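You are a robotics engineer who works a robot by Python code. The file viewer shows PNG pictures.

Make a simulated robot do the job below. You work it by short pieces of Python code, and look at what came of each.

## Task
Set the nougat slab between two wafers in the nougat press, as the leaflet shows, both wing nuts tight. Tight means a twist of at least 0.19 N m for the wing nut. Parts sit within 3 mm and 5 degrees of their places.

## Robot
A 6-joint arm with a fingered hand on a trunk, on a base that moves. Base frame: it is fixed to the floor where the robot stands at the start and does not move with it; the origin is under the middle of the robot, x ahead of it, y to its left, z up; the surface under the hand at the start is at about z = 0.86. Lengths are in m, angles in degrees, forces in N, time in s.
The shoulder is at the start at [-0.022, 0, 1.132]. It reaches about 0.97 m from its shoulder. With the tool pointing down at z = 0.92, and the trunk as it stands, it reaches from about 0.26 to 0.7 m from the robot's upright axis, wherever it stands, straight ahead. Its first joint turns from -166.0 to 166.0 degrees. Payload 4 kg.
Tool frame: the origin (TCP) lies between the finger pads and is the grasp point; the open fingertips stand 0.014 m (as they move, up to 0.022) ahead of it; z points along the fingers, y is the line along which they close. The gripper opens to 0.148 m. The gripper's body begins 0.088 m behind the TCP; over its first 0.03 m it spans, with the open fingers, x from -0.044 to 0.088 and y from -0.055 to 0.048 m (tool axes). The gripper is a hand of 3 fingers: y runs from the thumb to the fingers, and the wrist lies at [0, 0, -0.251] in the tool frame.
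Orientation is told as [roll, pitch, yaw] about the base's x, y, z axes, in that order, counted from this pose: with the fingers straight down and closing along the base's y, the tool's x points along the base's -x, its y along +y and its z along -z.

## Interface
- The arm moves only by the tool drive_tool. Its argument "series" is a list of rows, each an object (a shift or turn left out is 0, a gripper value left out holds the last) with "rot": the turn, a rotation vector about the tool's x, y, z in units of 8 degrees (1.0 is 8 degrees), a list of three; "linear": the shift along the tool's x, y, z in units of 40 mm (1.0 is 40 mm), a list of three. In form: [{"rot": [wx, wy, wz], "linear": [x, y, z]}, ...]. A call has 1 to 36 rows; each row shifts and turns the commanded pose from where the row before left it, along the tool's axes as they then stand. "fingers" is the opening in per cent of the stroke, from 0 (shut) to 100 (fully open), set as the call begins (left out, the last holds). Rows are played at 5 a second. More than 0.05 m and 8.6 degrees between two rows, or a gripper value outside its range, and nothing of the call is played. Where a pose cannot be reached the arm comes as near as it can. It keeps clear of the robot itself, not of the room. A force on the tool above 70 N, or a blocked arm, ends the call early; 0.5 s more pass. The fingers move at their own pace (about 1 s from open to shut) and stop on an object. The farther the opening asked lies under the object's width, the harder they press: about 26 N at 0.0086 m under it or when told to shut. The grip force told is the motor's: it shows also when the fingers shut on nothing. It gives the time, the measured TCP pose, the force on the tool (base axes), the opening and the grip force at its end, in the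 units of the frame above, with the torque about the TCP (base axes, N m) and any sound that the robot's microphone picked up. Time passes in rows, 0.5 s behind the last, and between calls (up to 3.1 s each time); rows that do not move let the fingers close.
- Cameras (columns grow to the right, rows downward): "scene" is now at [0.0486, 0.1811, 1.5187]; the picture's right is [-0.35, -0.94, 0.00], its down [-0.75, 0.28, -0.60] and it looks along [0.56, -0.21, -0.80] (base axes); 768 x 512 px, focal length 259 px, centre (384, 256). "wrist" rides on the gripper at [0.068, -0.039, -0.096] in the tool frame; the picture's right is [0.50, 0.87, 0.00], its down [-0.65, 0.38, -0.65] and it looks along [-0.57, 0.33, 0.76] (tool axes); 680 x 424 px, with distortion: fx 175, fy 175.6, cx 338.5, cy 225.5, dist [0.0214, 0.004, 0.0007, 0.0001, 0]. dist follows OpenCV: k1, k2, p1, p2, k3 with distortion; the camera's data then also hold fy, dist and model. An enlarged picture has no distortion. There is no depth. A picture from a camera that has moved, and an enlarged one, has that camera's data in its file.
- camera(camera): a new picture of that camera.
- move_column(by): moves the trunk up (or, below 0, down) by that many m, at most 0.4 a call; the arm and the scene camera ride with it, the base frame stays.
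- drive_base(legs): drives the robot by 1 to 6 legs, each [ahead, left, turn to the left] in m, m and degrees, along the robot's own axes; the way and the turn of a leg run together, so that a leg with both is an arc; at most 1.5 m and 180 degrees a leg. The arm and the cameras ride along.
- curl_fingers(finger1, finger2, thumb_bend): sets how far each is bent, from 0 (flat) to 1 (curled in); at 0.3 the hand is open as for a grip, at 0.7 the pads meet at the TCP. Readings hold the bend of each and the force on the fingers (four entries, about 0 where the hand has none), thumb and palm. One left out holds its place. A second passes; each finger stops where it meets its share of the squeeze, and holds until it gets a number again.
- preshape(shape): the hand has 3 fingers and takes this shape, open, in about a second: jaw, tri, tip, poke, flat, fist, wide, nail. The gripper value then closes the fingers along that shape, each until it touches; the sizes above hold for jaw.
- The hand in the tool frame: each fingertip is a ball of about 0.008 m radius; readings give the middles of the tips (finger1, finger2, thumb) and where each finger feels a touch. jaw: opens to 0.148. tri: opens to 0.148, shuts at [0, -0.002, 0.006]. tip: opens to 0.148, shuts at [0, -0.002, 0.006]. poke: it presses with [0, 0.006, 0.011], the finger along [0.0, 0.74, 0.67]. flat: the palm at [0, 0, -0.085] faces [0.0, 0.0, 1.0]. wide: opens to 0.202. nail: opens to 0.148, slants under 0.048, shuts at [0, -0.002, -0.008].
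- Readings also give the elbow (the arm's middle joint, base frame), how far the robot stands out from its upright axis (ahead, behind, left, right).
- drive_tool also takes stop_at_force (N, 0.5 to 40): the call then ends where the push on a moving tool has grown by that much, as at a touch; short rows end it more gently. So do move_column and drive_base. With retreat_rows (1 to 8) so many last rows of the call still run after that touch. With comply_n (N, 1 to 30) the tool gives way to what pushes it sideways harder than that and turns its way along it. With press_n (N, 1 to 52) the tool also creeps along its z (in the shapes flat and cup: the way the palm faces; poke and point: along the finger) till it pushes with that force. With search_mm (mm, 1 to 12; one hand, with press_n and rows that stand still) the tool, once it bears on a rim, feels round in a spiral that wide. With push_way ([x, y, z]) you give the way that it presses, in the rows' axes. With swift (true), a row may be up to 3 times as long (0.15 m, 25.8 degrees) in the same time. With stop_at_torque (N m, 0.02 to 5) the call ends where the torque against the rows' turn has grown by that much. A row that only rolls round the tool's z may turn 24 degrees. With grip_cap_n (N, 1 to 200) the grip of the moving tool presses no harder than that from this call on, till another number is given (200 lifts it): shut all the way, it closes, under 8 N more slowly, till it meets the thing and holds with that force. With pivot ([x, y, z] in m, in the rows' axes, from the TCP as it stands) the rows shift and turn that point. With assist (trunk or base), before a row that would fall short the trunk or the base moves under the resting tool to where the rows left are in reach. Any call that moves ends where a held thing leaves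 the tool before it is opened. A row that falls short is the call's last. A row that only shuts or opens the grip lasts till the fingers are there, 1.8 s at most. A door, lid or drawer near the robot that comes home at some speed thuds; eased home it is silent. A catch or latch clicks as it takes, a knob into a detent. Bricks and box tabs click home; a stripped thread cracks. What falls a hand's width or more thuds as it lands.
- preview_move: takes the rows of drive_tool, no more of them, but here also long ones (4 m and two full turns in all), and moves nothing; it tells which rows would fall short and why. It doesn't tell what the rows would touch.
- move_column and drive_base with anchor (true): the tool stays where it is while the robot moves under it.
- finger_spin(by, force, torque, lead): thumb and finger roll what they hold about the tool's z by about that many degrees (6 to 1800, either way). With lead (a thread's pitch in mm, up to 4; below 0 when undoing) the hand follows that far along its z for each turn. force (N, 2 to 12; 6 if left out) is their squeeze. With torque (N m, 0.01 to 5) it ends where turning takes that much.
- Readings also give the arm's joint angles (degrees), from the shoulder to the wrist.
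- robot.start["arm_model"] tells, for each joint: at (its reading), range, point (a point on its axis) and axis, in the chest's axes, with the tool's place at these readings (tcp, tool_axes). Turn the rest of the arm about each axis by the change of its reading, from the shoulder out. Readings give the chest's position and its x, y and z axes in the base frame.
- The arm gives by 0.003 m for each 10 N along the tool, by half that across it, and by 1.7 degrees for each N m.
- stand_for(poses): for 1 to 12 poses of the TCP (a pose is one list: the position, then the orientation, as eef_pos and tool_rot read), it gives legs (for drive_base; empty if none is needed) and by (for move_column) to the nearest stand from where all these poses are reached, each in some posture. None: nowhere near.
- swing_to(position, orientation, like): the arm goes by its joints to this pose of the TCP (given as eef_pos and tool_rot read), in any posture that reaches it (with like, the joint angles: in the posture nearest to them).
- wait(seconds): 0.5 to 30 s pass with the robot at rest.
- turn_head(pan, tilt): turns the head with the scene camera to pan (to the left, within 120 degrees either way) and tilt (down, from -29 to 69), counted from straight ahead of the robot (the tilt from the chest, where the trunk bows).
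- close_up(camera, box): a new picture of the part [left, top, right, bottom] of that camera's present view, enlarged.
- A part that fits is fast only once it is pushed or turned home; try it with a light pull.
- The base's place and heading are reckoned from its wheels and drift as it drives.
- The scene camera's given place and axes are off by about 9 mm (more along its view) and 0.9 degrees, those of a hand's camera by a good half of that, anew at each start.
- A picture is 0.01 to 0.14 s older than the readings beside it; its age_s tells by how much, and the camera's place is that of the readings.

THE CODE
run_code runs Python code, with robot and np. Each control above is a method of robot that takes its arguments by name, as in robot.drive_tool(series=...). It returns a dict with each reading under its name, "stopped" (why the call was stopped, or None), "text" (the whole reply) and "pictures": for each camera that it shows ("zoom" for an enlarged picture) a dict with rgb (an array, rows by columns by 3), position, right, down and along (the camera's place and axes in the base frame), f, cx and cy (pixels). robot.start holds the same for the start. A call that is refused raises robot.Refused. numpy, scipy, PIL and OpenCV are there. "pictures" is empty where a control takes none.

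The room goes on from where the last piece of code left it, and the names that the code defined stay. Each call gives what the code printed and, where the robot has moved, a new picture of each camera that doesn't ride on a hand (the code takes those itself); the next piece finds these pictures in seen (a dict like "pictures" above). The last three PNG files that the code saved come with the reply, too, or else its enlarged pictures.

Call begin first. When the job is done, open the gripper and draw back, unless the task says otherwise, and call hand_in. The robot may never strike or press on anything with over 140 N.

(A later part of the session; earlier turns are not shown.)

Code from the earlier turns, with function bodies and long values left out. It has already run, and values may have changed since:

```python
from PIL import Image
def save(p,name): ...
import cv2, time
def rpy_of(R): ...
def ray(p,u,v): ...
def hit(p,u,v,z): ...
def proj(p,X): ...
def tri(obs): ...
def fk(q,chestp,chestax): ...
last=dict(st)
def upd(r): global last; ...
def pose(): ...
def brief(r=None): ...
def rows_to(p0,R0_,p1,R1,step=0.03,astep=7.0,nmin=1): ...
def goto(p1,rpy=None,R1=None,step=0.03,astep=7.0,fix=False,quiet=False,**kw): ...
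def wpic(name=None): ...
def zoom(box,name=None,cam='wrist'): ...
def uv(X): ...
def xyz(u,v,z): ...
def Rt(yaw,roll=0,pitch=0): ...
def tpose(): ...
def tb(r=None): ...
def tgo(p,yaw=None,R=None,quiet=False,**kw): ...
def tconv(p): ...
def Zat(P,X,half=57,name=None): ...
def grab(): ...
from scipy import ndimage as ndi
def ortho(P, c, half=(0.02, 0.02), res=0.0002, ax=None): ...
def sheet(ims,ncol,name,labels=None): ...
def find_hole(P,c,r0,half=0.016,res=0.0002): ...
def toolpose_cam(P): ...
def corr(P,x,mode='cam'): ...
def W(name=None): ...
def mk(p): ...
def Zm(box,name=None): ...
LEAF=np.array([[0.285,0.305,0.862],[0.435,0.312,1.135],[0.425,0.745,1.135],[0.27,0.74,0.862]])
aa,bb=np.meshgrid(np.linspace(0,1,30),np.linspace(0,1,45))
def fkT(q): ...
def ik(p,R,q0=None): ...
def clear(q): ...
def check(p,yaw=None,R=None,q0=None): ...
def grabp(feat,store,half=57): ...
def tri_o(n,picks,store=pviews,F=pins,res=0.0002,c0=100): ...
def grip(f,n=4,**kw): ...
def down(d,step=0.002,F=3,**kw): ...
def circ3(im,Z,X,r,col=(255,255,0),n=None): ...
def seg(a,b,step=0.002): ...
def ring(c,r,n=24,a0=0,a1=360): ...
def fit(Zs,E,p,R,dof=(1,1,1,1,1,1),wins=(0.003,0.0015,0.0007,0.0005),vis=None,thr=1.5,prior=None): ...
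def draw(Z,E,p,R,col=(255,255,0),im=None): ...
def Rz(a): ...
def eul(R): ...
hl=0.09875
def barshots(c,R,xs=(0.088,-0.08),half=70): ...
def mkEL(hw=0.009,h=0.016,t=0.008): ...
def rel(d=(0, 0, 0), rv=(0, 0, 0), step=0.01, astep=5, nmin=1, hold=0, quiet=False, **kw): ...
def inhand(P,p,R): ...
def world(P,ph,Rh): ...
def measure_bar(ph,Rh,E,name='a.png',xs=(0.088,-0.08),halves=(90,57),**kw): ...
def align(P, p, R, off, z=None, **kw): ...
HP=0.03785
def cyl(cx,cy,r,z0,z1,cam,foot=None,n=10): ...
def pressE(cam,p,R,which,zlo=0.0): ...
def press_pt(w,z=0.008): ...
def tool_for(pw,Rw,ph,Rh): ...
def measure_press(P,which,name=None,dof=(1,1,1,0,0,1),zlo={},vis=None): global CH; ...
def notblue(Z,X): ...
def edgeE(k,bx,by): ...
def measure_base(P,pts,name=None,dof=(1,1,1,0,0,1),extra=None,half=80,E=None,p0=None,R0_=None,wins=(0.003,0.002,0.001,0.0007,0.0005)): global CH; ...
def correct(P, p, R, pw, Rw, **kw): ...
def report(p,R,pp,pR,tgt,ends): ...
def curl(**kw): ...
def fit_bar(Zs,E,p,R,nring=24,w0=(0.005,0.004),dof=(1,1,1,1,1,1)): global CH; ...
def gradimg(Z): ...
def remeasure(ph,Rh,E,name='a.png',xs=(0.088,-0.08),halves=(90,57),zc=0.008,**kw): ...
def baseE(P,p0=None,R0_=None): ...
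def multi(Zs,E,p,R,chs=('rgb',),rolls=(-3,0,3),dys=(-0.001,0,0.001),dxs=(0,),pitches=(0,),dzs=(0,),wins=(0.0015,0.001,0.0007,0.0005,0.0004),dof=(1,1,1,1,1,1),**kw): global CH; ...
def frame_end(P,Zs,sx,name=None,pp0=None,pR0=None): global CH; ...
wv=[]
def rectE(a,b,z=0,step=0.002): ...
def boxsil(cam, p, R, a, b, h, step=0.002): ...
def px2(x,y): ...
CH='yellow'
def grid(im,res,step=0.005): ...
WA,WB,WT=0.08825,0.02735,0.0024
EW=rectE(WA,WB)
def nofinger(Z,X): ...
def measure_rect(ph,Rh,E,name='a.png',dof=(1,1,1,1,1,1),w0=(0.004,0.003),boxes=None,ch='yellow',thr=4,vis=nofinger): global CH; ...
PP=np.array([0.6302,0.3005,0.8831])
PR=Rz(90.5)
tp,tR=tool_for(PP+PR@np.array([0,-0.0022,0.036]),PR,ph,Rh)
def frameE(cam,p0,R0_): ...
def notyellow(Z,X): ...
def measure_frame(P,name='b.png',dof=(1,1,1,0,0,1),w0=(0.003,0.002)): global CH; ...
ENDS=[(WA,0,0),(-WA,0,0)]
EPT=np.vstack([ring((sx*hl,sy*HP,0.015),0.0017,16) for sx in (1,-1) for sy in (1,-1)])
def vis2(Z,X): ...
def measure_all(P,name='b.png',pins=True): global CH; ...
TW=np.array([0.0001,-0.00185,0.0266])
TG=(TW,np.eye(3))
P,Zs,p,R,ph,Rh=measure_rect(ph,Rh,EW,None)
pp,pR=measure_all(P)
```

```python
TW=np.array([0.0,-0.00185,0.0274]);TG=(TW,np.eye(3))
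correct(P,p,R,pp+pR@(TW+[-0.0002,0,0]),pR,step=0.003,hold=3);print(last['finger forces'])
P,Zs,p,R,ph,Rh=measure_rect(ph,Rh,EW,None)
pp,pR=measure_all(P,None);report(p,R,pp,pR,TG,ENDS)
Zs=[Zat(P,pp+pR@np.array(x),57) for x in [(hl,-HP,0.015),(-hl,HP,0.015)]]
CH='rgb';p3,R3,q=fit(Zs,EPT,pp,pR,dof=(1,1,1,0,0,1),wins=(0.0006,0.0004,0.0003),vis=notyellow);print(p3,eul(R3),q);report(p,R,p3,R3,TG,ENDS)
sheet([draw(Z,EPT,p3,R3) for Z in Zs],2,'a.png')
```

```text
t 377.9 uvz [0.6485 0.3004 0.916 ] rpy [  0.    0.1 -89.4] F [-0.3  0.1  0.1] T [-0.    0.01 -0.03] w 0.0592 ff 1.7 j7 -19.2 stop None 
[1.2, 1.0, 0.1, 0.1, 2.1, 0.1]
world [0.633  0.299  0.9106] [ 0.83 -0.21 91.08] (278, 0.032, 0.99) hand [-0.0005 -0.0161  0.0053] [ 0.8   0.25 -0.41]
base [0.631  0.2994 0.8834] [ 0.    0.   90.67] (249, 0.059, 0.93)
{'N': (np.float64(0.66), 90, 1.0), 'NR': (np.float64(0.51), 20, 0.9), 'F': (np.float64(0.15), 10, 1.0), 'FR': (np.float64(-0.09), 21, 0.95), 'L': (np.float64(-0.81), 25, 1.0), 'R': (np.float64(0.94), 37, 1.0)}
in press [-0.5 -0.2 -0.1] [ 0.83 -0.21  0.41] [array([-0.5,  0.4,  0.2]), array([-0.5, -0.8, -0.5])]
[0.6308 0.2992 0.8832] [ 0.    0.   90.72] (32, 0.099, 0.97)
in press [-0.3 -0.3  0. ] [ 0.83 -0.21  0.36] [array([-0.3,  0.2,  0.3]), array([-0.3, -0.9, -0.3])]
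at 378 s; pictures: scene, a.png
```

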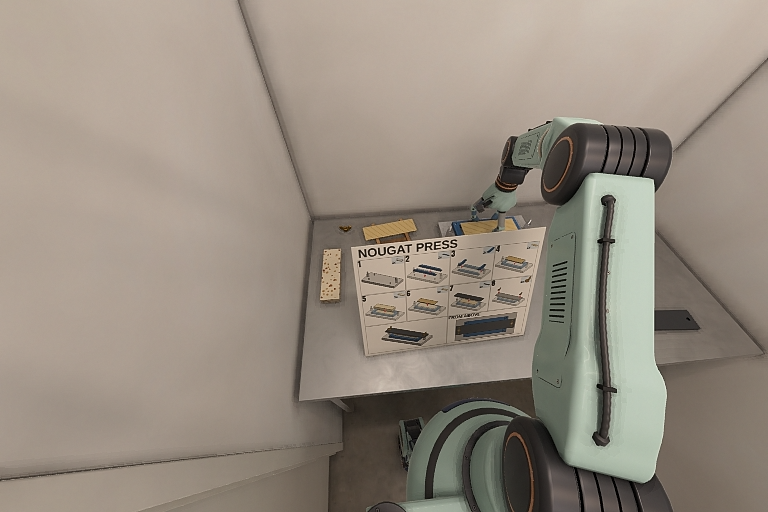

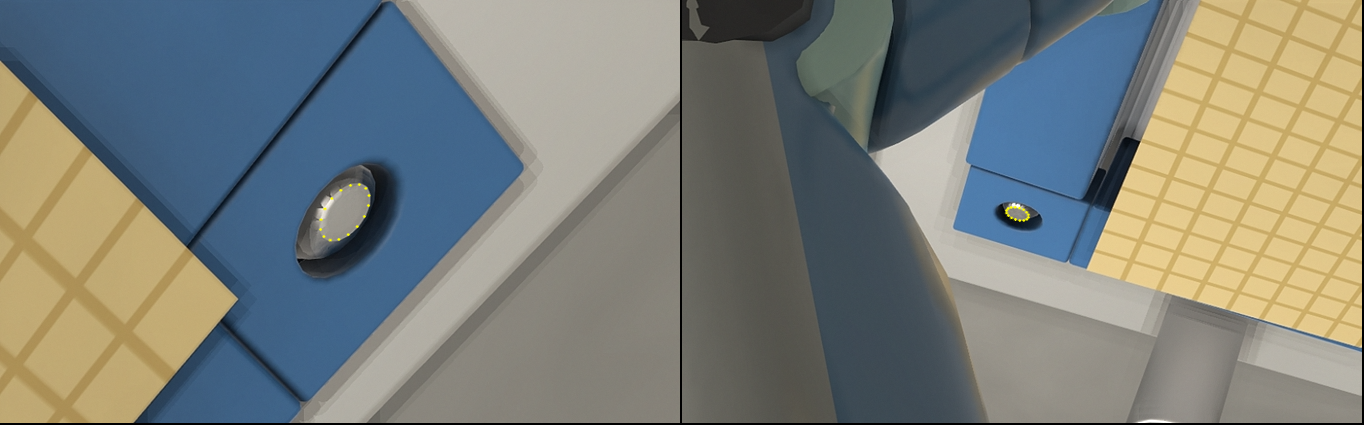

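```python
rel((-0.0002,0.0003,0),(0,0,-0.28),hold=3);print(last['finger forces'])
P,Zs,p,R,ph,Rh=measure_rect(ph,Rh,EW,None)
pp,pR=measure_all(P,None);report(p,R,pp,pR,TG,ENDS)
Zs=[Zat(P,pp+pR@np.array(x),57) for x in [(hl,-HP,0.015),(-hl,HP,0.015)]]
CH='rgb';p3,R3,q=fit(Zs,EPT,pp,pR,dof=(1,1,1,0,0,1),wins=(0.0006,0.0004,0.0003),vis=notyellow);print(p3,eul(R3),q);report(p,R,p3,R3,TG,ENDS)
save(P,'a.png')
```

```text
t 378.8 uvz [0.6485 0.3004 0.9161] rpy [  0.    0.  -89.9] F [-0.3 -0.1  0.6] T [ 0.01  0.04 -0.02] w 0.0592 ff 2.4 j7 -18.7 stop None 
[1.3, 1.0, 0.0, 0.0, 2.1, 0.0]
world [0.6324 0.299  0.9107] [ 0.72 -0.22 90.42] (280, 0.033, 1.0) hand [-0.0005 -0.0161  0.0053] [ 0.78  0.26 -0.4 ]
base [0.6303 0.2994 0.8834] [ 0.    0.   90.47] (255, 0.06, 0.89)
{'N': (np.float64(0.72), 89, 1.0), 'NR': (np.float64(0.48), 21, 0.9), 'F': (np.float64(0.16), 10, 1.0), 'FR': (np.float64(-0.16), 19, 1.0), 'L': (np.float64(-0.73), 25, 1.0), 'R': (np.float64(0.96), 40, 1.0)}
in press [-0.3 -0.2 -0.1] [ 0.72 -0.22 -0.05] [array([-0.3, -0.3,  0.3]), array([-0.3, -0.1, -0.4])]
[0.6302 0.2992 0.8832] [ 0.    0.   90.55] (32, 0.098, 0.97)
in press [-0.2 -0.3  0.1] [ 0.72 -0.22 -0.13] [array([-0.2, -0.5,  0.4]), array([-0.2, -0.1, -0.3])]
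at 379 s; pictures: scene, a.png
```

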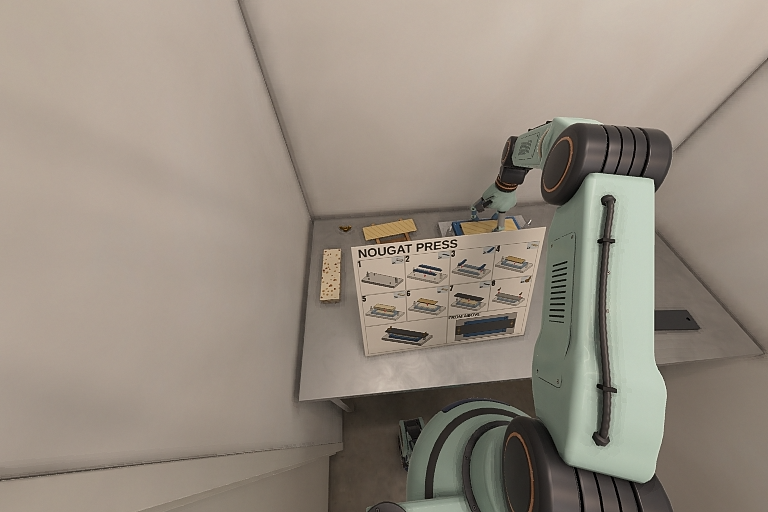

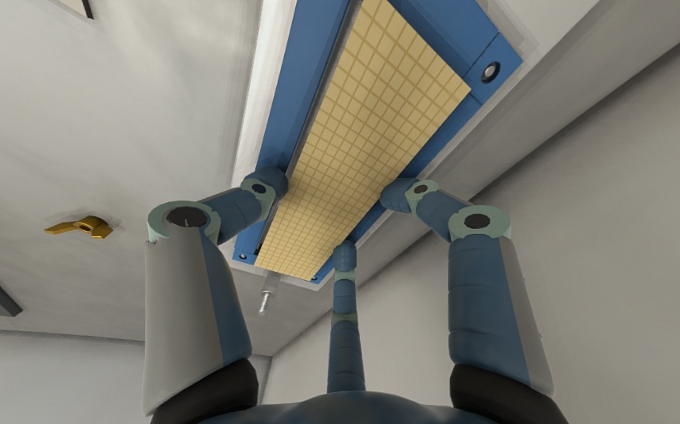

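```python
r=curl(thumb_bend=0.461);print(r['text'][-300:])
P=W('a.png')
```

```text
0.0608 0.1 [0.56, 0.55, 0.46] [0.0, 0.1, 0.0, 0.0, 0.0, 0.0] [[0.03, 0.0171, 0.0057], [-0.0297, 0.0174, 0.0066], [-0.0001, -0.0535, 0.0065]] None
1983, 1.3372]
trunk travel left (down, up): [-0.313, 0.004]
robot x, y, heading: [0.2572, 0.4234, -26.7]
stands out: [0.657, 0.26, 0.34, 0.26]
chest position: [0.2271, 0.4399, 1.168]
chest axes: [[0.8899, -0.45, -0.0743], [0.4513, 0.8924, 0.0], [0.0663, -0.0336, 0.9972]]
head pan, tilt: [-5.0, 54.9]
at 380 s; pictures: scene, a.png
```

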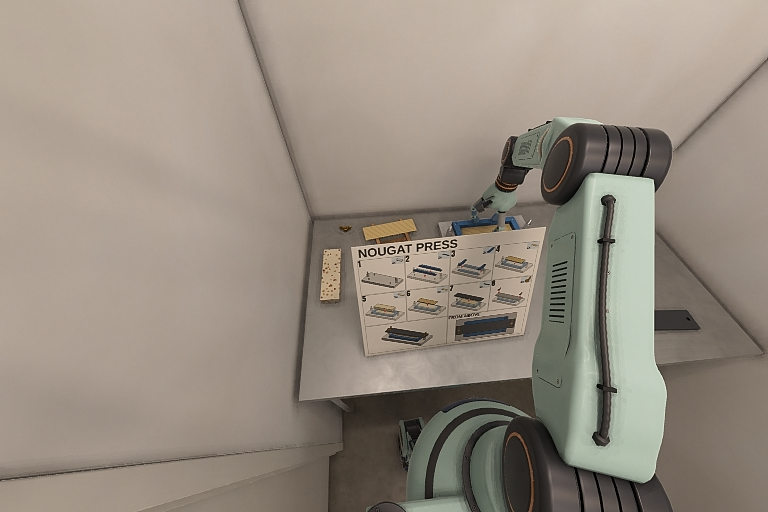

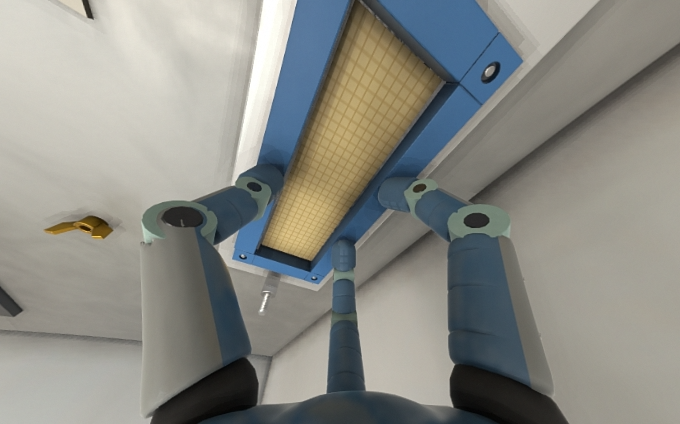

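```python
r=rel((0,0,0.03),step=0.008,hold=2);print(r['fingertips'],r['bend'])
if r['stopped']: r=rel((0,0,0.02),step=0.008,hold=2)
P=W();pp,pR=measure_all(P,None)
ph,Rh=inhand(P,pp+[0,0,0.0024],pR)
P,Zs,p,R,ph,Rh=measure_rect(ph,Rh,EW,'a.png',w0=(0.002,))
report(p,R,pp,pR,(np.array([0,0,0.0024]),np.eye(3)),ENDS)
```

```text
t 381.2 uvz [0.6477 0.3006 0.9462] rpy [  0.    0.  -89.9] F [-0.3 -0.   0.1] T [ 0.01 -0.02 -0.02] w 0.0604 ff 0.0 j7 -18.7 stop None 
[[0.03, 0.0171, 0.0057], [-0.0297, 0.0174, 0.0066], [-0.0008, -0.0525, 0.0056]] [0.56, 0.55, 0.46]
base [0.6298 0.2989 0.8827] [ 0.    0.   90.57] (303, 0.066, 0.93)
{'N': (np.float64(0.7), 106, 1.0), 'NR': (np.float64(-0.6), 10, 0.3), 'F': (np.float64(0.19), 17, 1.0), 'FR': (np.float64(-0.02), 20, 0.6), 'L': (np.float64(-0.92), 37, 1.0), 'R': (np.float64(1.03), 175, 1.0)}
world [0.6294 0.2988 0.8849] [-0.14 -0.05 91.25] (411, 0.033, 1.0) hand [-0.0002 -0.0184  0.0603] [-0.17  0.11 -1.17]
in press [-0.1  0.4 -0.2] [-0.14 -0.05  0.68] [array([-0.1,  1.4, -0.1]), array([-0.1, -0.7, -0.3])]
at 381 s; pictures: scene, a.png
```

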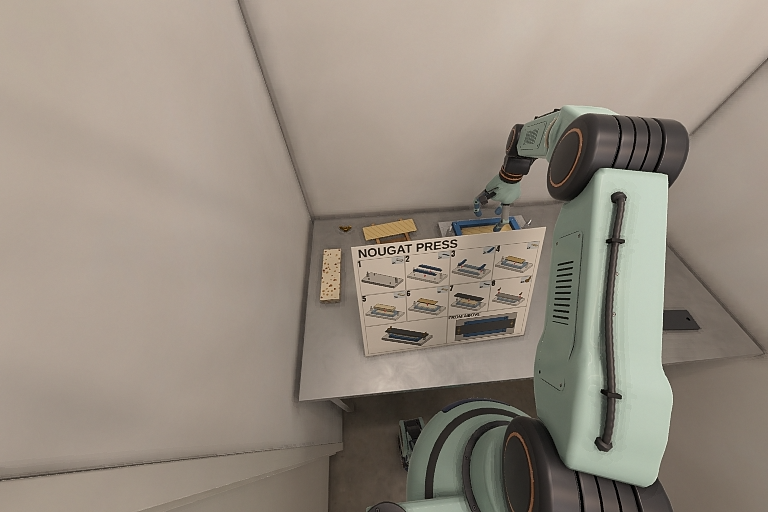

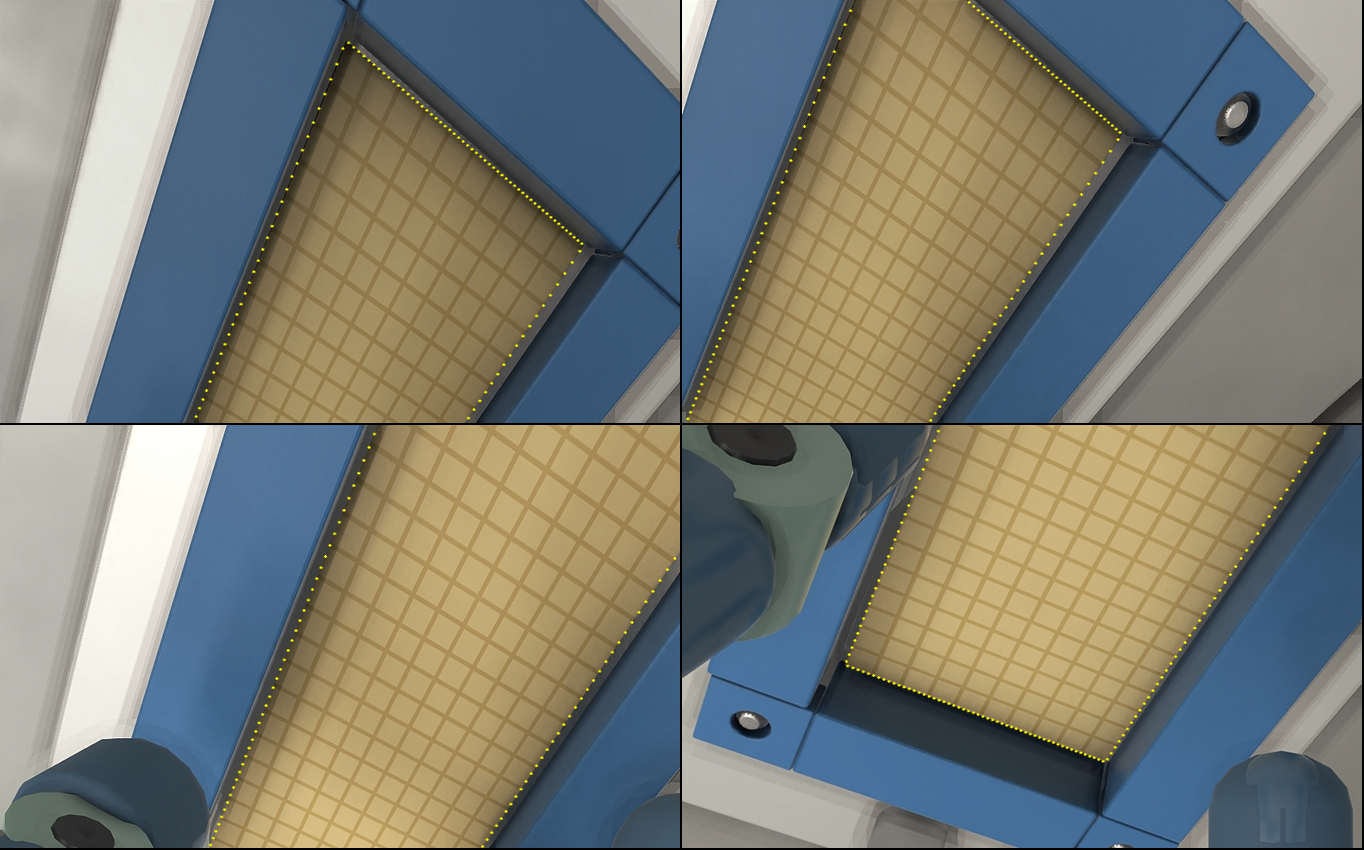

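```python
tgo([0.62,0.30,1.0],yaw=-90)
tgo([0.52,0.02,1.05],yaw=-90)
upd(robot.turn_head(pan=-40,tilt=35))
Sn=tconv(robot.camera(camera='scene')['pictures']['scene'])
pts,Rq=fkT(last['joint angles']);px=proj(Sn,pts);print(px.round(0),last['joint angles'])
c=px[5];Zs_=tconv(zoom([c[0]-110,c[1]-90,c[0]+190,c[1]+110],None,'scene'))
im=Zs_['rgb'].copy()
for a,b in [(4,5),(5,6),(6,7)]:
    for t in np.linspace(0,1,5 if a!=5 else 2):
        X=pts[a]+t*(pts[b]-pts[a]);circ3(im,Zs_,X,0.05);circ3(im,Zs_,X,0.002,(255,0,0))
Image.fromarray(im).save('a.png')
ims=[ortho(wv[i][0],[0.53,0.80,0.885],(0.12,0.13),0.0005)[0] for i in (2,4,5)]
sheet([grid(i,0.0005,0.02) for i in ims],3,'b.png')
```

```text
t 382.2 uvz [0.6199 0.2984 0.9994] rpy [  0.   -0.1 -89.9] F [0.  0.4 0. ] T [0.01 0.04 0.  ] w 0.0604 ff 0.1 j7 -19.8 stop None 
t 384.9 uvz [0.5207 0.0214 1.0489] rpy [  0.    0.  -89.9] F [-0.  -0.4 -0.2] T [ 0.02 -0.01  0.02] w 0.0604 ff 0.0 j7 -46.0 stop None 
[[492. 571.]
 [518. 539.]
 [505. 420.]
 [477. 239.]
 [466. 206.]
 [449. 192.]
 [446. 214.]
 [439. 261.]] [44.4, 52.4, 0.0, 48.7, 3.0, 75.9, -46.0]
at 386 s; pictures: scene, a.png, b.png
```

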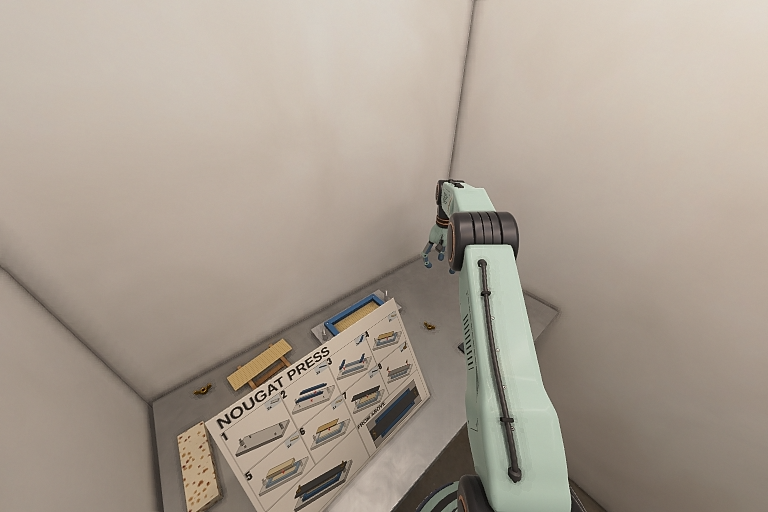

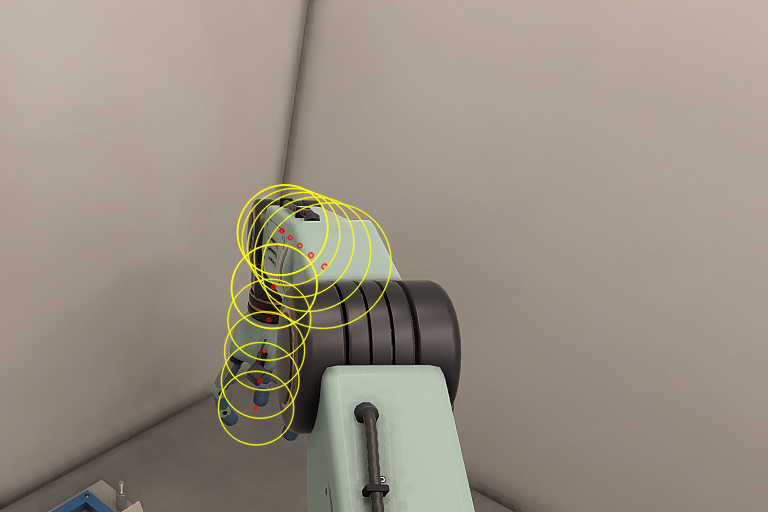

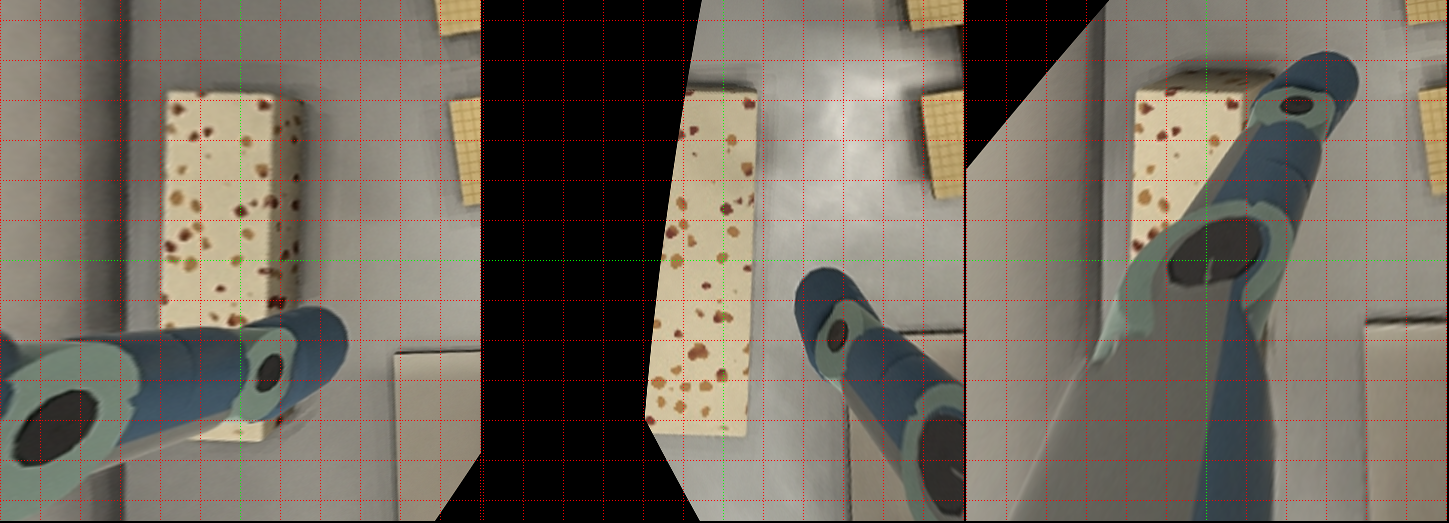

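```python
tgo([0.36,0.22,1.16],yaw=-90)
upd(robot.turn_head(pan=-60,tilt=25))
Sn=tconv(robot.camera(camera='scene')['pictures']['scene'])
pts,Rq=fkT(last['joint angles']);print(last['joint angles'])
im=Sn['rgb'].copy()
for a,b in [(4,5),(6,7)]:
    for t in np.linspace(0,1,5):
        X=pts[a]+t*(pts[b]-pts[a]);circ3(im,Sn,X,0.04);circ3(im,Sn,X,0.002,(255,0,0))
Image.fromarray(cv2.resize(im,None,fx=1.6,fy=1.6,interpolation=cv2.INTER_CUBIC)).save('a.png')
```

```text
t 388.8 uvz [0.36   0.2181 1.1593] rpy [  0.   -0.1 -89.9] F [0.  0.  0.4] T [ 0.04 -0.    0.  ] w 0.0604 ff 0.1 j7 -43.9 stop None 
[41.7, 5.7, 0.0, 107.5, 3.1, 63.7, -43.9]
at 390 s; pictures: scene, a.png
```

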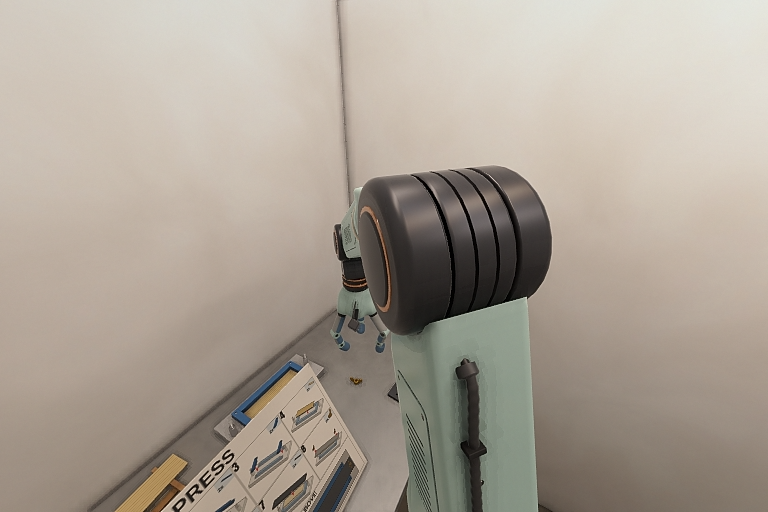

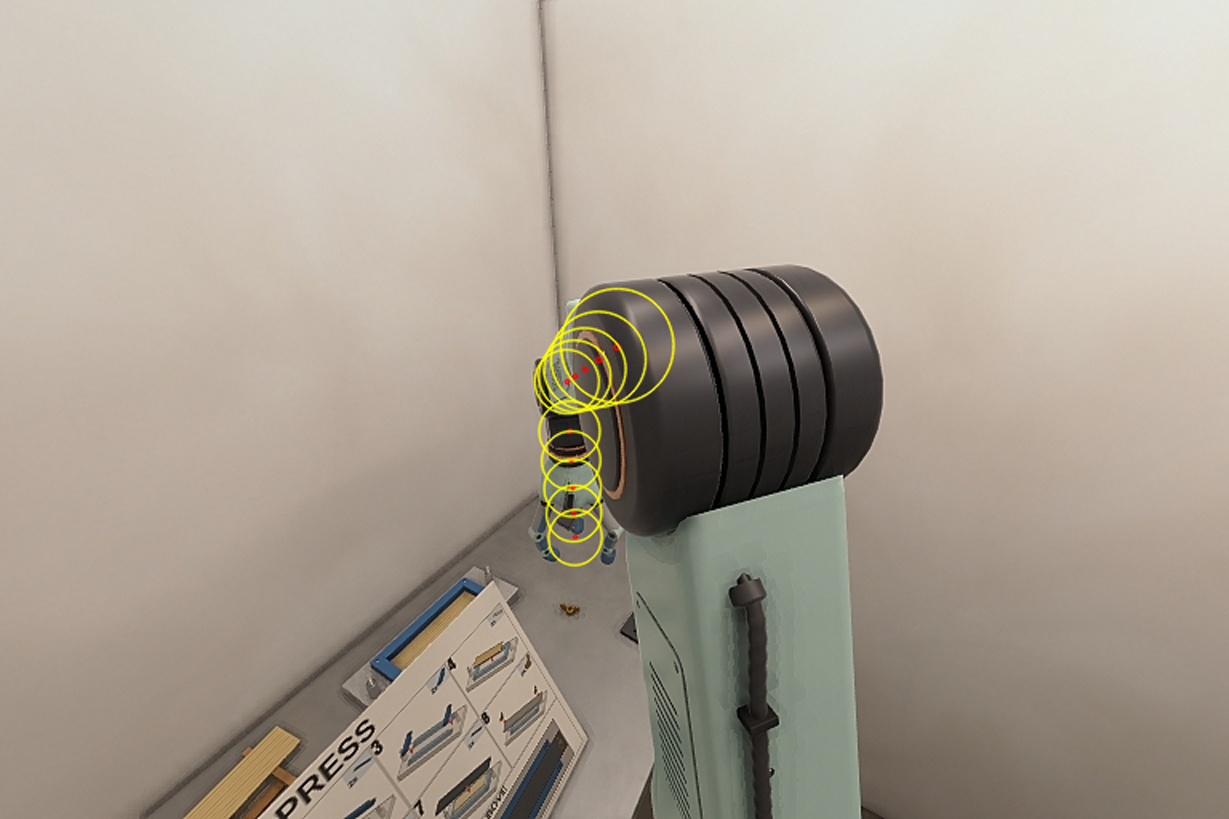

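```python
tgo([0.38,0.22,1.24],yaw=-90)
tgo([0.42,0.60,1.24],yaw=-90)
upd(robot.turn_head(pan=-35,tilt=15))
Sn=tconv(robot.camera(camera='scene')['pictures']['scene'])
pts,Rq=fkT(last['joint angles']);print(last['joint angles'],last['stands out'])
im=Sn['rgb'].copy()
for a,b in [(4,5),(6,7)]:
    for t in np.linspace(0,1,5):
        X=pts[a]+t*(pts[b]-pts[a]);circ3(im,Sn,X,0.04);circ3(im,Sn,X,0.002,(255,0,0))
Image.fromarray(cv2.resize(im,None,fx=1.6,fy=1.6,interpolation=cv2.INTER_CUBIC)).save('a.png')
```

```text
t 391.0 uvz [0.3793 0.2218 1.2427] rpy [ -0.3   0.4 -90.4] F [-0.  -0.1  0.3] T [ 0.01 -0.02 -0.01] w 0.0604 ff 0.1 j7 -41.2 stop None 
t 394.1 uvz [0.4188 0.6011 1.2391] rpy [  0.2  -0.5 -89.9] F [0.7 0.4 0.2] T [-0.01 -0.03  0.05] w 0.0608 ff 0.0 j7 17.4 stop None 
[-17.6, -2.4, 0.0, 102.8, -1.7, 75.5, 17.1] [0.418, 0.26, 0.371, 0.26]
at 395 s; pictures: scene, a.png
```

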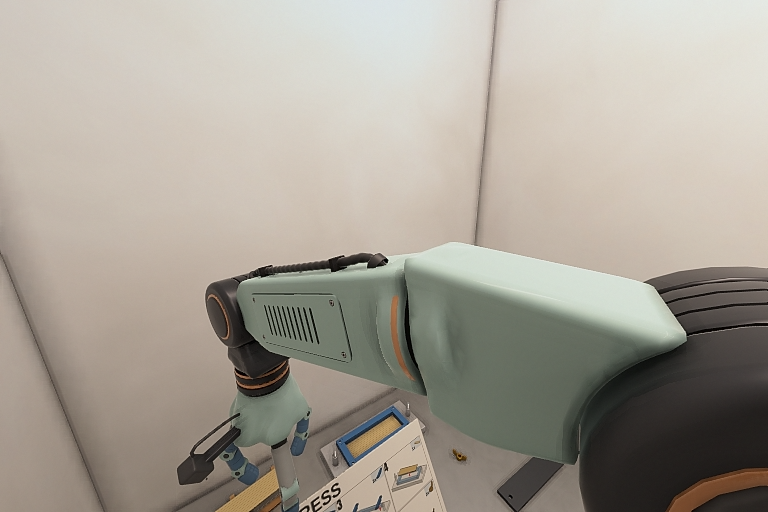

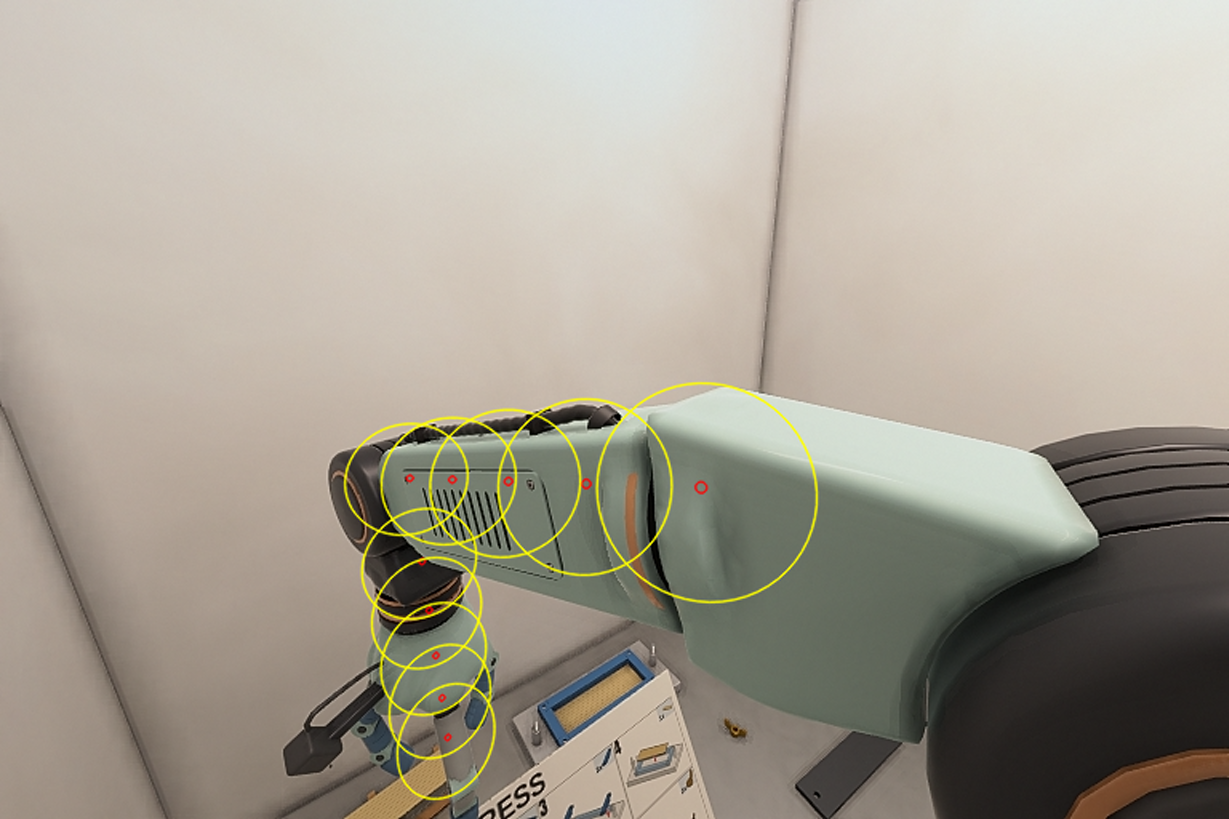

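```python
upd(robot.turn_head(pan=-5,tilt=55))
tgo([0.46,0.62,1.24],yaw=10);upd(robot.wait(seconds=0.5));Pa=W('a.png')
tgo([0.52,0.72,1.22],yaw=-150);upd(robot.wait(seconds=0.5));Pb=W('b.png')
print(proj(Pa,[0.422,0.736,1.13]),proj(Pb,[0.422,0.736,1.13]))
```

```text
t 400.3 uvz [0.4598 0.6198 1.2397] rpy [ 0.4  0.1 10.4] F [-0.4  0.1 -0.4] T [ 0.03 -0.03  0.03] w 0.0608 ff 0.0 j7 -82.8 stop None 
t 405.8 uvz [0.521  0.7193 1.2192] rpy [   0.3   -0.2 -150.3] F [ 0.6  0.4 -0.6] T [ 0.    0.04 -0.02] w 0.0608 ff 0.1 j7 87.1 stop None 
[[425.8854 195.3062]] [[261.3103 196.0929]]
at 406 s; pictures: scene, a.png, b.png
```

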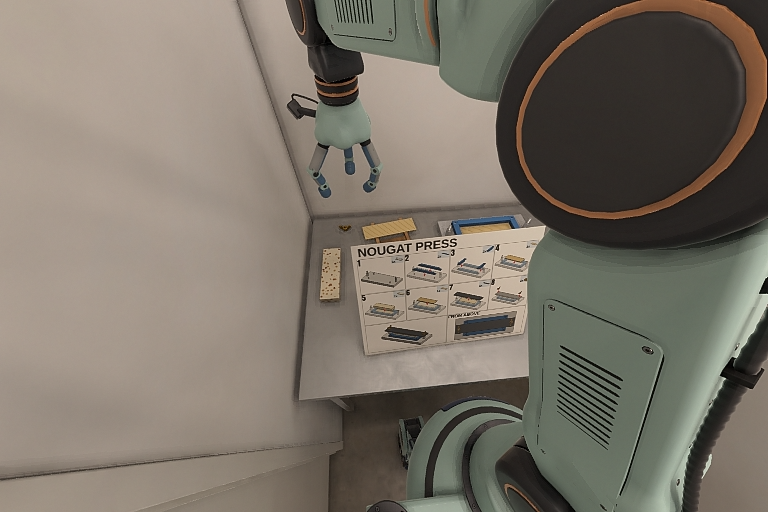

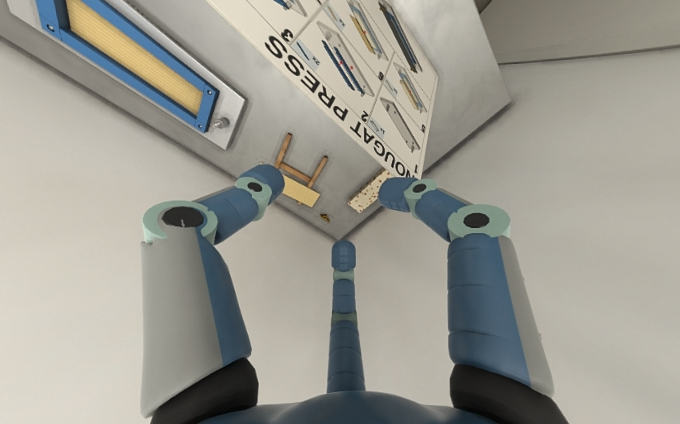

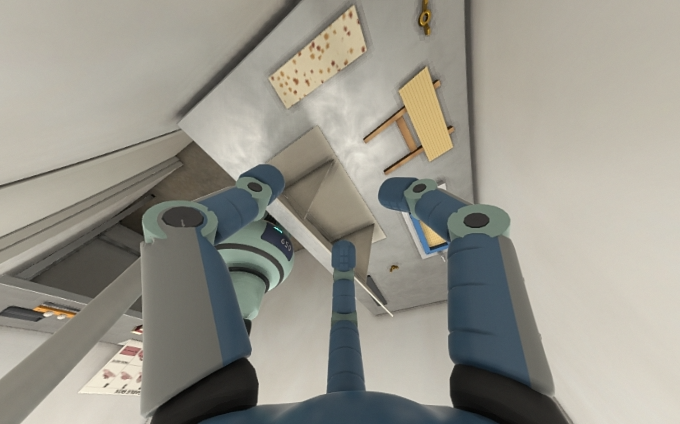

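```python
Zw=Zm([170,0,370,125],'c.png')
tgo([0.47,0.71,1.22],yaw=-170);upd(robot.wait(seconds=0.5));Pb=W();Zb=Zat(Pb,[0.422,0.736,1.13],80,'a.png')
tgo([0.43,0.72,1.23],yaw=-30);upd(robot.wait(seconds=0.5));Pa=W();Za=Zat(Pa,[0.422,0.736,1.13],80,'b.png')
```

```text
t 407.3 uvz [0.4699 0.7094 1.2186] rpy [  -0.1    0.1 -170. ] F [0.6 0.3 0.5] T [ 0.01  0.   -0.01] w 0.0608 ff 0.1 j7 108.4 stop None 
t 412.3 uvz [0.43   0.7221 1.2312] rpy [  0.1  -0.1 -30. ] F [-0.6 -0.1  0.4] T [ 0.   -0.01  0.01] w 0.0608 ff 0.1 j7 -27.6 stop None
at 413 s; pictures: scene, c.png, a.png, b.png
```

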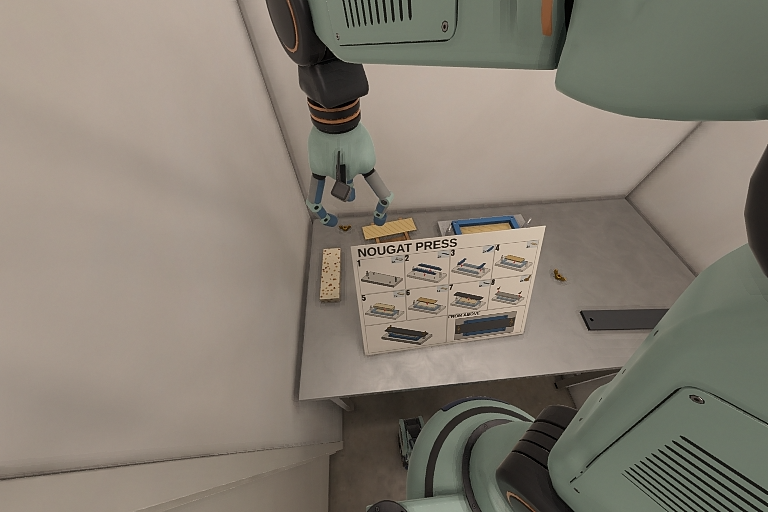

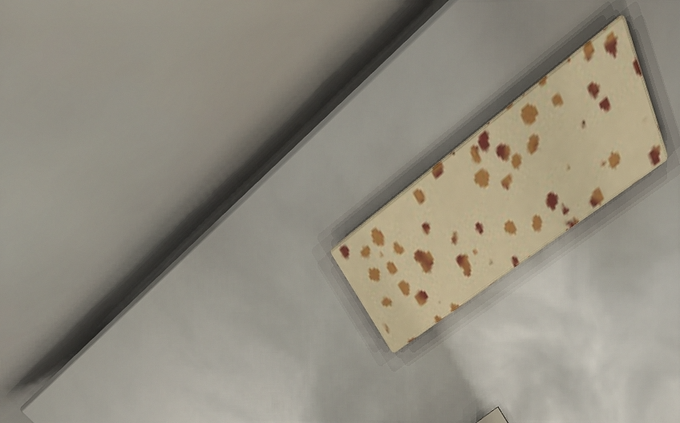

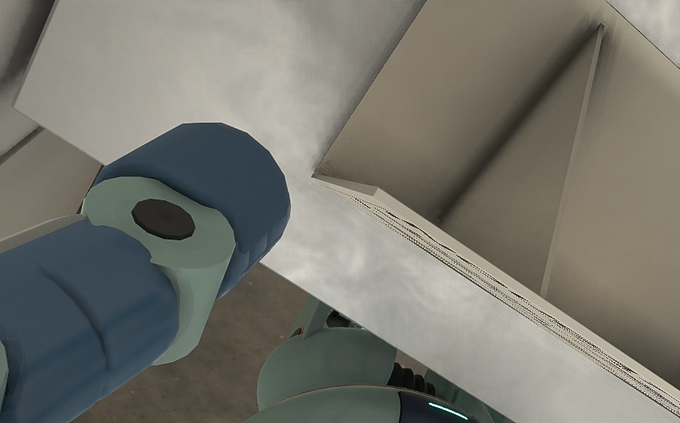

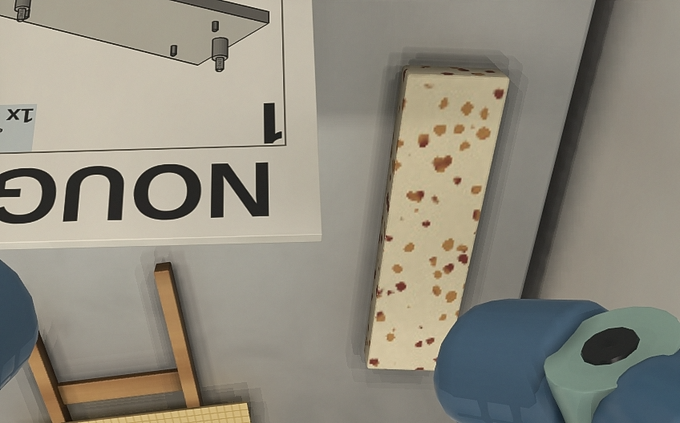

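```python
cor=tri([(Za,321,241),(Zb,378,187)]);print('leaflet corner',cor)
print('nougat',tri([(Za,408,72),(Zw,393,352)]),tri([(Za,509,77),(Zw,332,250)]),tri([(Za,366,368),(Zw,666,157)]))
for a in [(22,409),(250,190),(447,2)]: print('table edge',hit(Zw,*a,0.861))
for a in [(595,0),(523,290)]: print('table edge',hit(Za,*a,0.861))
for a in [(393,352),(332,250),(624,16),(666,157)]: print('n',hit(Zw,*a,0.886))
LEAF[2]=[cor[0][0]+0.001,cor[0][1],cor[0][2]+0.002]
LP=((1-bb[...,None])*((1-aa[...,None])*LEAF[0]+aa[...,None]*LEAF[1])+bb[...,None]*((1-aa[...,None])*LEAF[3]+aa[...,None]*LEAF[2])).reshape(-1,3)
for p_,y in [([0.528,0.795,0.886],-182),([0.535,0.795,0.886],-182),([0.528,0.83,0.886],-2),([0.528,0.795,0.93],-182)]: check(p_,y,q0=[-33,48,0,88,-4,41,120 if y<-90 else -55])
```

```text
leaflet corner (array([0.432, 0.731, 1.124]), [array([ 1.1, -0.3]), array([1. , 0.5])])
nougat (array([0.438 , 0.7886, 0.8823]), [array([-1.1,  0.4]), array([-0.9, -0.8])]) (array([0.4403, 0.8414, 0.8823]), [array([-2.1,  0.6]), array([-1.9, -1.6])]) (array([0.6114, 0.7826, 0.8874]), [array([ 0.4, -0.1]), array([0.4, 0.5])])
table edge [0.2022 0.8853 0.861 ]
table edge [0.4147 0.8836 0.861 ]
table edge [0.5469 0.8823 0.861 ]
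table edge [0.4088 0.8854 0.861 ]
table edge [0.5681 0.8843 0.861 ]
n [0.4393 0.788  0.886 ]
n [0.4417 0.8399 0.886 ]
n [0.6138 0.8339 0.886 ]
n [0.6115 0.7829 0.886 ]
[0.528, 0.795, 0.886] -182 q [-32.  48.   0.  88.  -3.  41. 126.] err 0.0 {'upper': 0.186, 'fore': 0.025, 'wrist': 0.055, 'cam': 0.205, 'fing': 0.101}
[0.535, 0.795, 0.886] -182 q [-32.  48.  -0.  86.  -3.  42. 126.] err 0.0 {'upper': 0.182, 'fore': 0.028, 'wrist': 0.061, 'cam': 0.211, 'fing': 0.107}
[0.528, 0.83, 0.886] -2 q [-35.  50.  -0.  82.  -4.  44. -51.] err 0.0 {'upper': 0.178, 'fore': 0.037, 'wrist': 0.077, 'cam': 0.068, 'fing': 0.117}
[0.528, 0.795, 0.93] -182 q [-33.  43.   0.  88.  -3.  46. 126.] err 0.0 {'upper': 0.208, 'fore': 0.054, 'wrist': 0.055, 'cam': 0.185, 'fing': 0.08}
at 413 s; pictures: none, as the robot has not moved
```

```python
tgo([0.58,0.74,1.20],yaw=-110)
tgo([0.58,0.76,1.15],yaw=-182)
grip(45,5,grip_cap_n=8);curl(thumb_bend=0.452)
tgo([0.56,0.78,0.97],yaw=-182,step=0.02)
tgo([0.527,0.793,0.915],yaw=-182,step=0.008,stop_at_force=4);upd(robot.wait(seconds=0.5));print(clear(last['joint angles']),last['fingertips'])
NA,NB,NH=0.0868,0.0263,0.024
Np=np.array([0.5265,0.8112,0.885]);NR=Rz(-1.85)
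P=W();ph,Rh=inhand(P,Np,NR)
EN=lambda cam,p,R: boxsil(cam,p,R,NA,NB,NH)
P,Zs,p,R,ph,Rh=measure_rect(ph,Rh,EN,'a.png',vis=None,thr=2.5);save(P,'b.png')
```

```text
t 415.7 uvz [0.5808 0.738  1.1989] rpy [  -0.1   -0.1 -110.2] F [ 0.6 -0.4 -0.5] T [0.   0.01 0.02] w 0.0608 ff 0.1 j7 45.7 stop None 
t 418.2 uvz [0.5792 0.7594 1.1525] rpy [ -0.1   0.  178. ] F [-0.2 -0.3  0.5] T [0.   0.   0.02] w 0.0608 ff 0.2 j7 119.4 stop None 
0.0677 0.0 [0.52, 0.52, 0.45] [0.0, 0.1, 0.0, 0.0, 0.0, 0.0] [[0.0357, 0.0213, 0.006], [-0.0357, 0.0214, 0.0058], [-0.0003, -0.0541, 0.0058]] None
t 422.8 uvz [0.5605 0.7822 0.9695] rpy [ -0.1   0.  178.1] F [-0.5  0.1 -0.6] T [-0.03  0.03 -0.01] w 0.0677 ff 0.2 j7 122.5 stop None 
t 425.8 uvz [0.5265 0.7929 0.9148] rpy [ -0.1   0.1 178.1] F [-0.6 -1.2 -0.2] T [ 0.06  0.02 -0.02] w 0.0677 ff 0.1 j7 125.7 stop None 
{'upper': 0.203, 'fore': 0.042, 'wrist': 0.051, 'cam': 0.189, 'fing': 0.085} [[0.0357, 0.0213, 0.006], [-0.0357, 0.0214, 0.0058], [-0.0003, -0.0541, 0.0058]]
world [0.5255 0.8128 0.8844] [-0.15 -0.55 -1.79] (345, 0.051, 0.98) hand [-0.0007 -0.022   0.0304] [-0.23  0.38 -0.04]
at 426 s; pictures: scene, a.png, b.png
```

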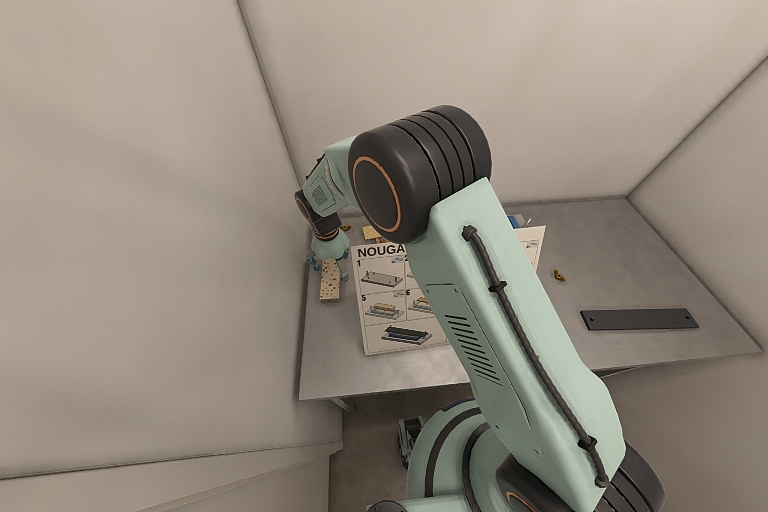

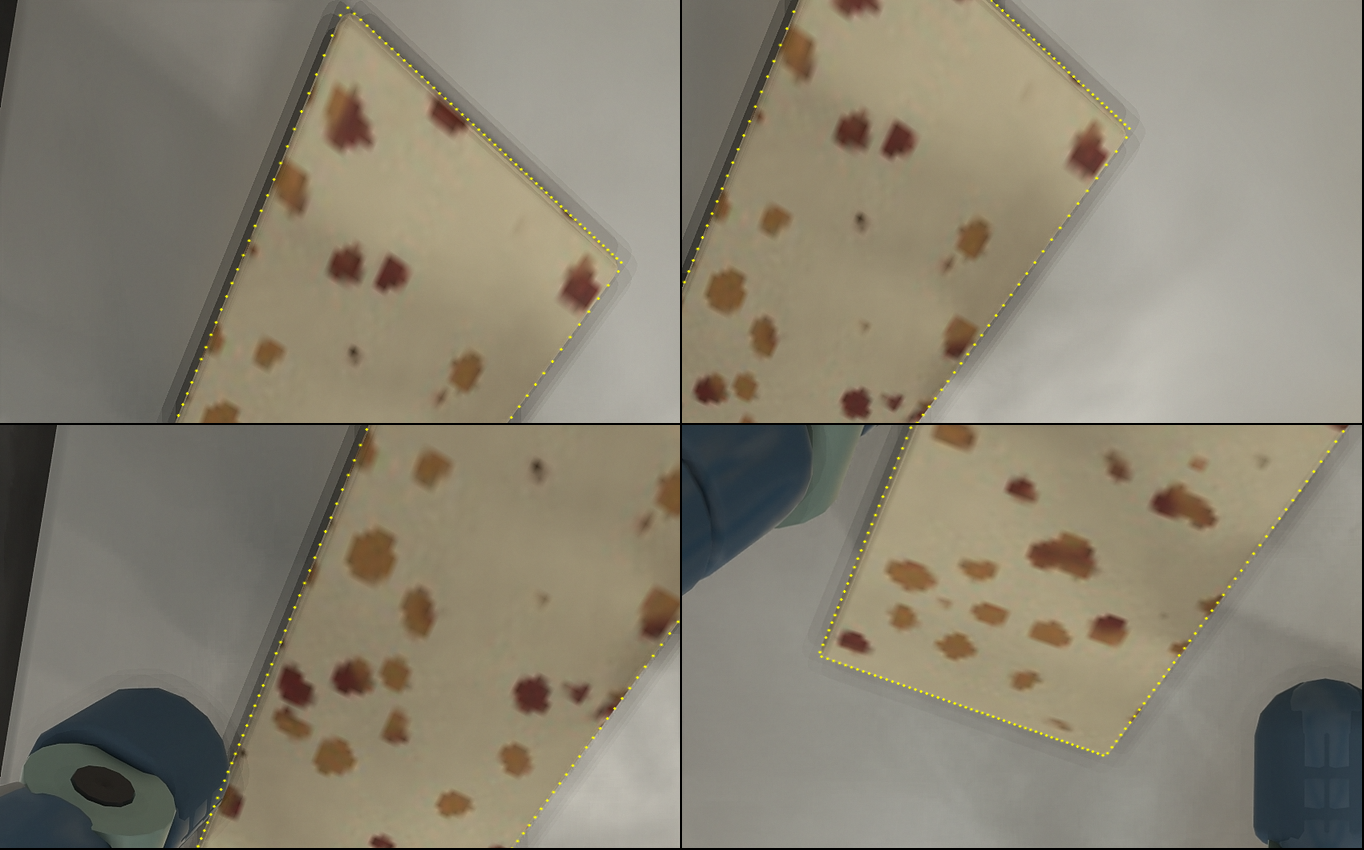

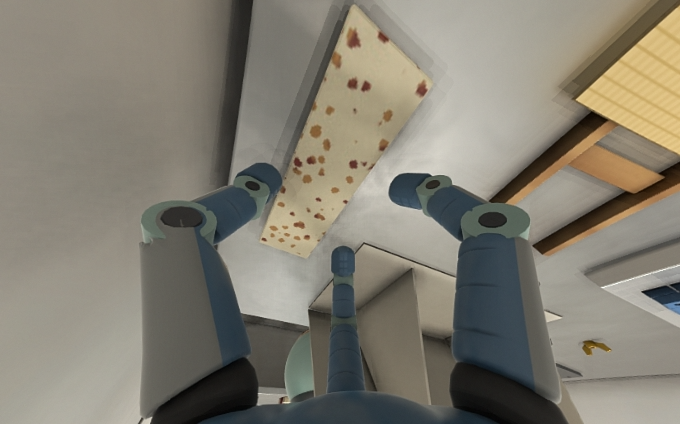

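```python
curl(thumb_bend=0.44)
align(P,p,R,(-0.0003,-0.0172),z=P['cp'][2]-0.010,step=0.005)
r=rel((0,0,-0.020),step=0.002,stop_at_force=2.5);print(last['finger forces'],last['fingertips'],clear(last['joint angles']))
P=W();ph,Rh=inhand(P,p,R)
P,Zs,p,R,ph,Rh=measure_rect(ph,Rh,EN,'a.png',vis=None,thr=2.5);save(P,'b.png')
```

```text
0.0694 0.1 [0.52, 0.52, 0.45] [0.1, 0.1, 0.0, 0.0, 0.1, 0.1] [[0.0357, 0.0213, 0.006], [-0.0357, 0.0214, 0.0058], [0.0, -0.0559, 0.0063]] None
t 428.0 uvz [0.5259 0.7978 0.9058] rpy [ -0.1   0.  178.1] F [ 0.7  0.4 -0.1] T [-0.    0.01  0.  ] w 0.0694 ff 0.1 j7 126.2 stop None 
t 430.5 uvz [0.5267 0.7985 0.8852] rpy [ -0.1   0.1 178.1] F [-0.1 -0.5 -0.4] T [-0.02  0.02  0.  ] w 0.0694 ff 0.1 j7 126.2 stop None 
[0.0, 0.0, 0.0, 0.0, 0.0, 0.1] [[0.0357, 0.0213, 0.006], [-0.0357, 0.0214, 0.0058], [0.0, -0.0559, 0.0063]] {'upper': 0.185, 'fore': 0.024, 'wrist': 0.055, 'cam': 0.206, 'fing': 0.102}
world [0.528  0.8133 0.8841] [-0.31 -0.31 -1.72] (273, 0.049, 0.98) hand [-0.0008 -0.0167  0.0006] [-0.36  0.22 -0.06]
at 431 s; pictures: scene, a.png, b.png
```

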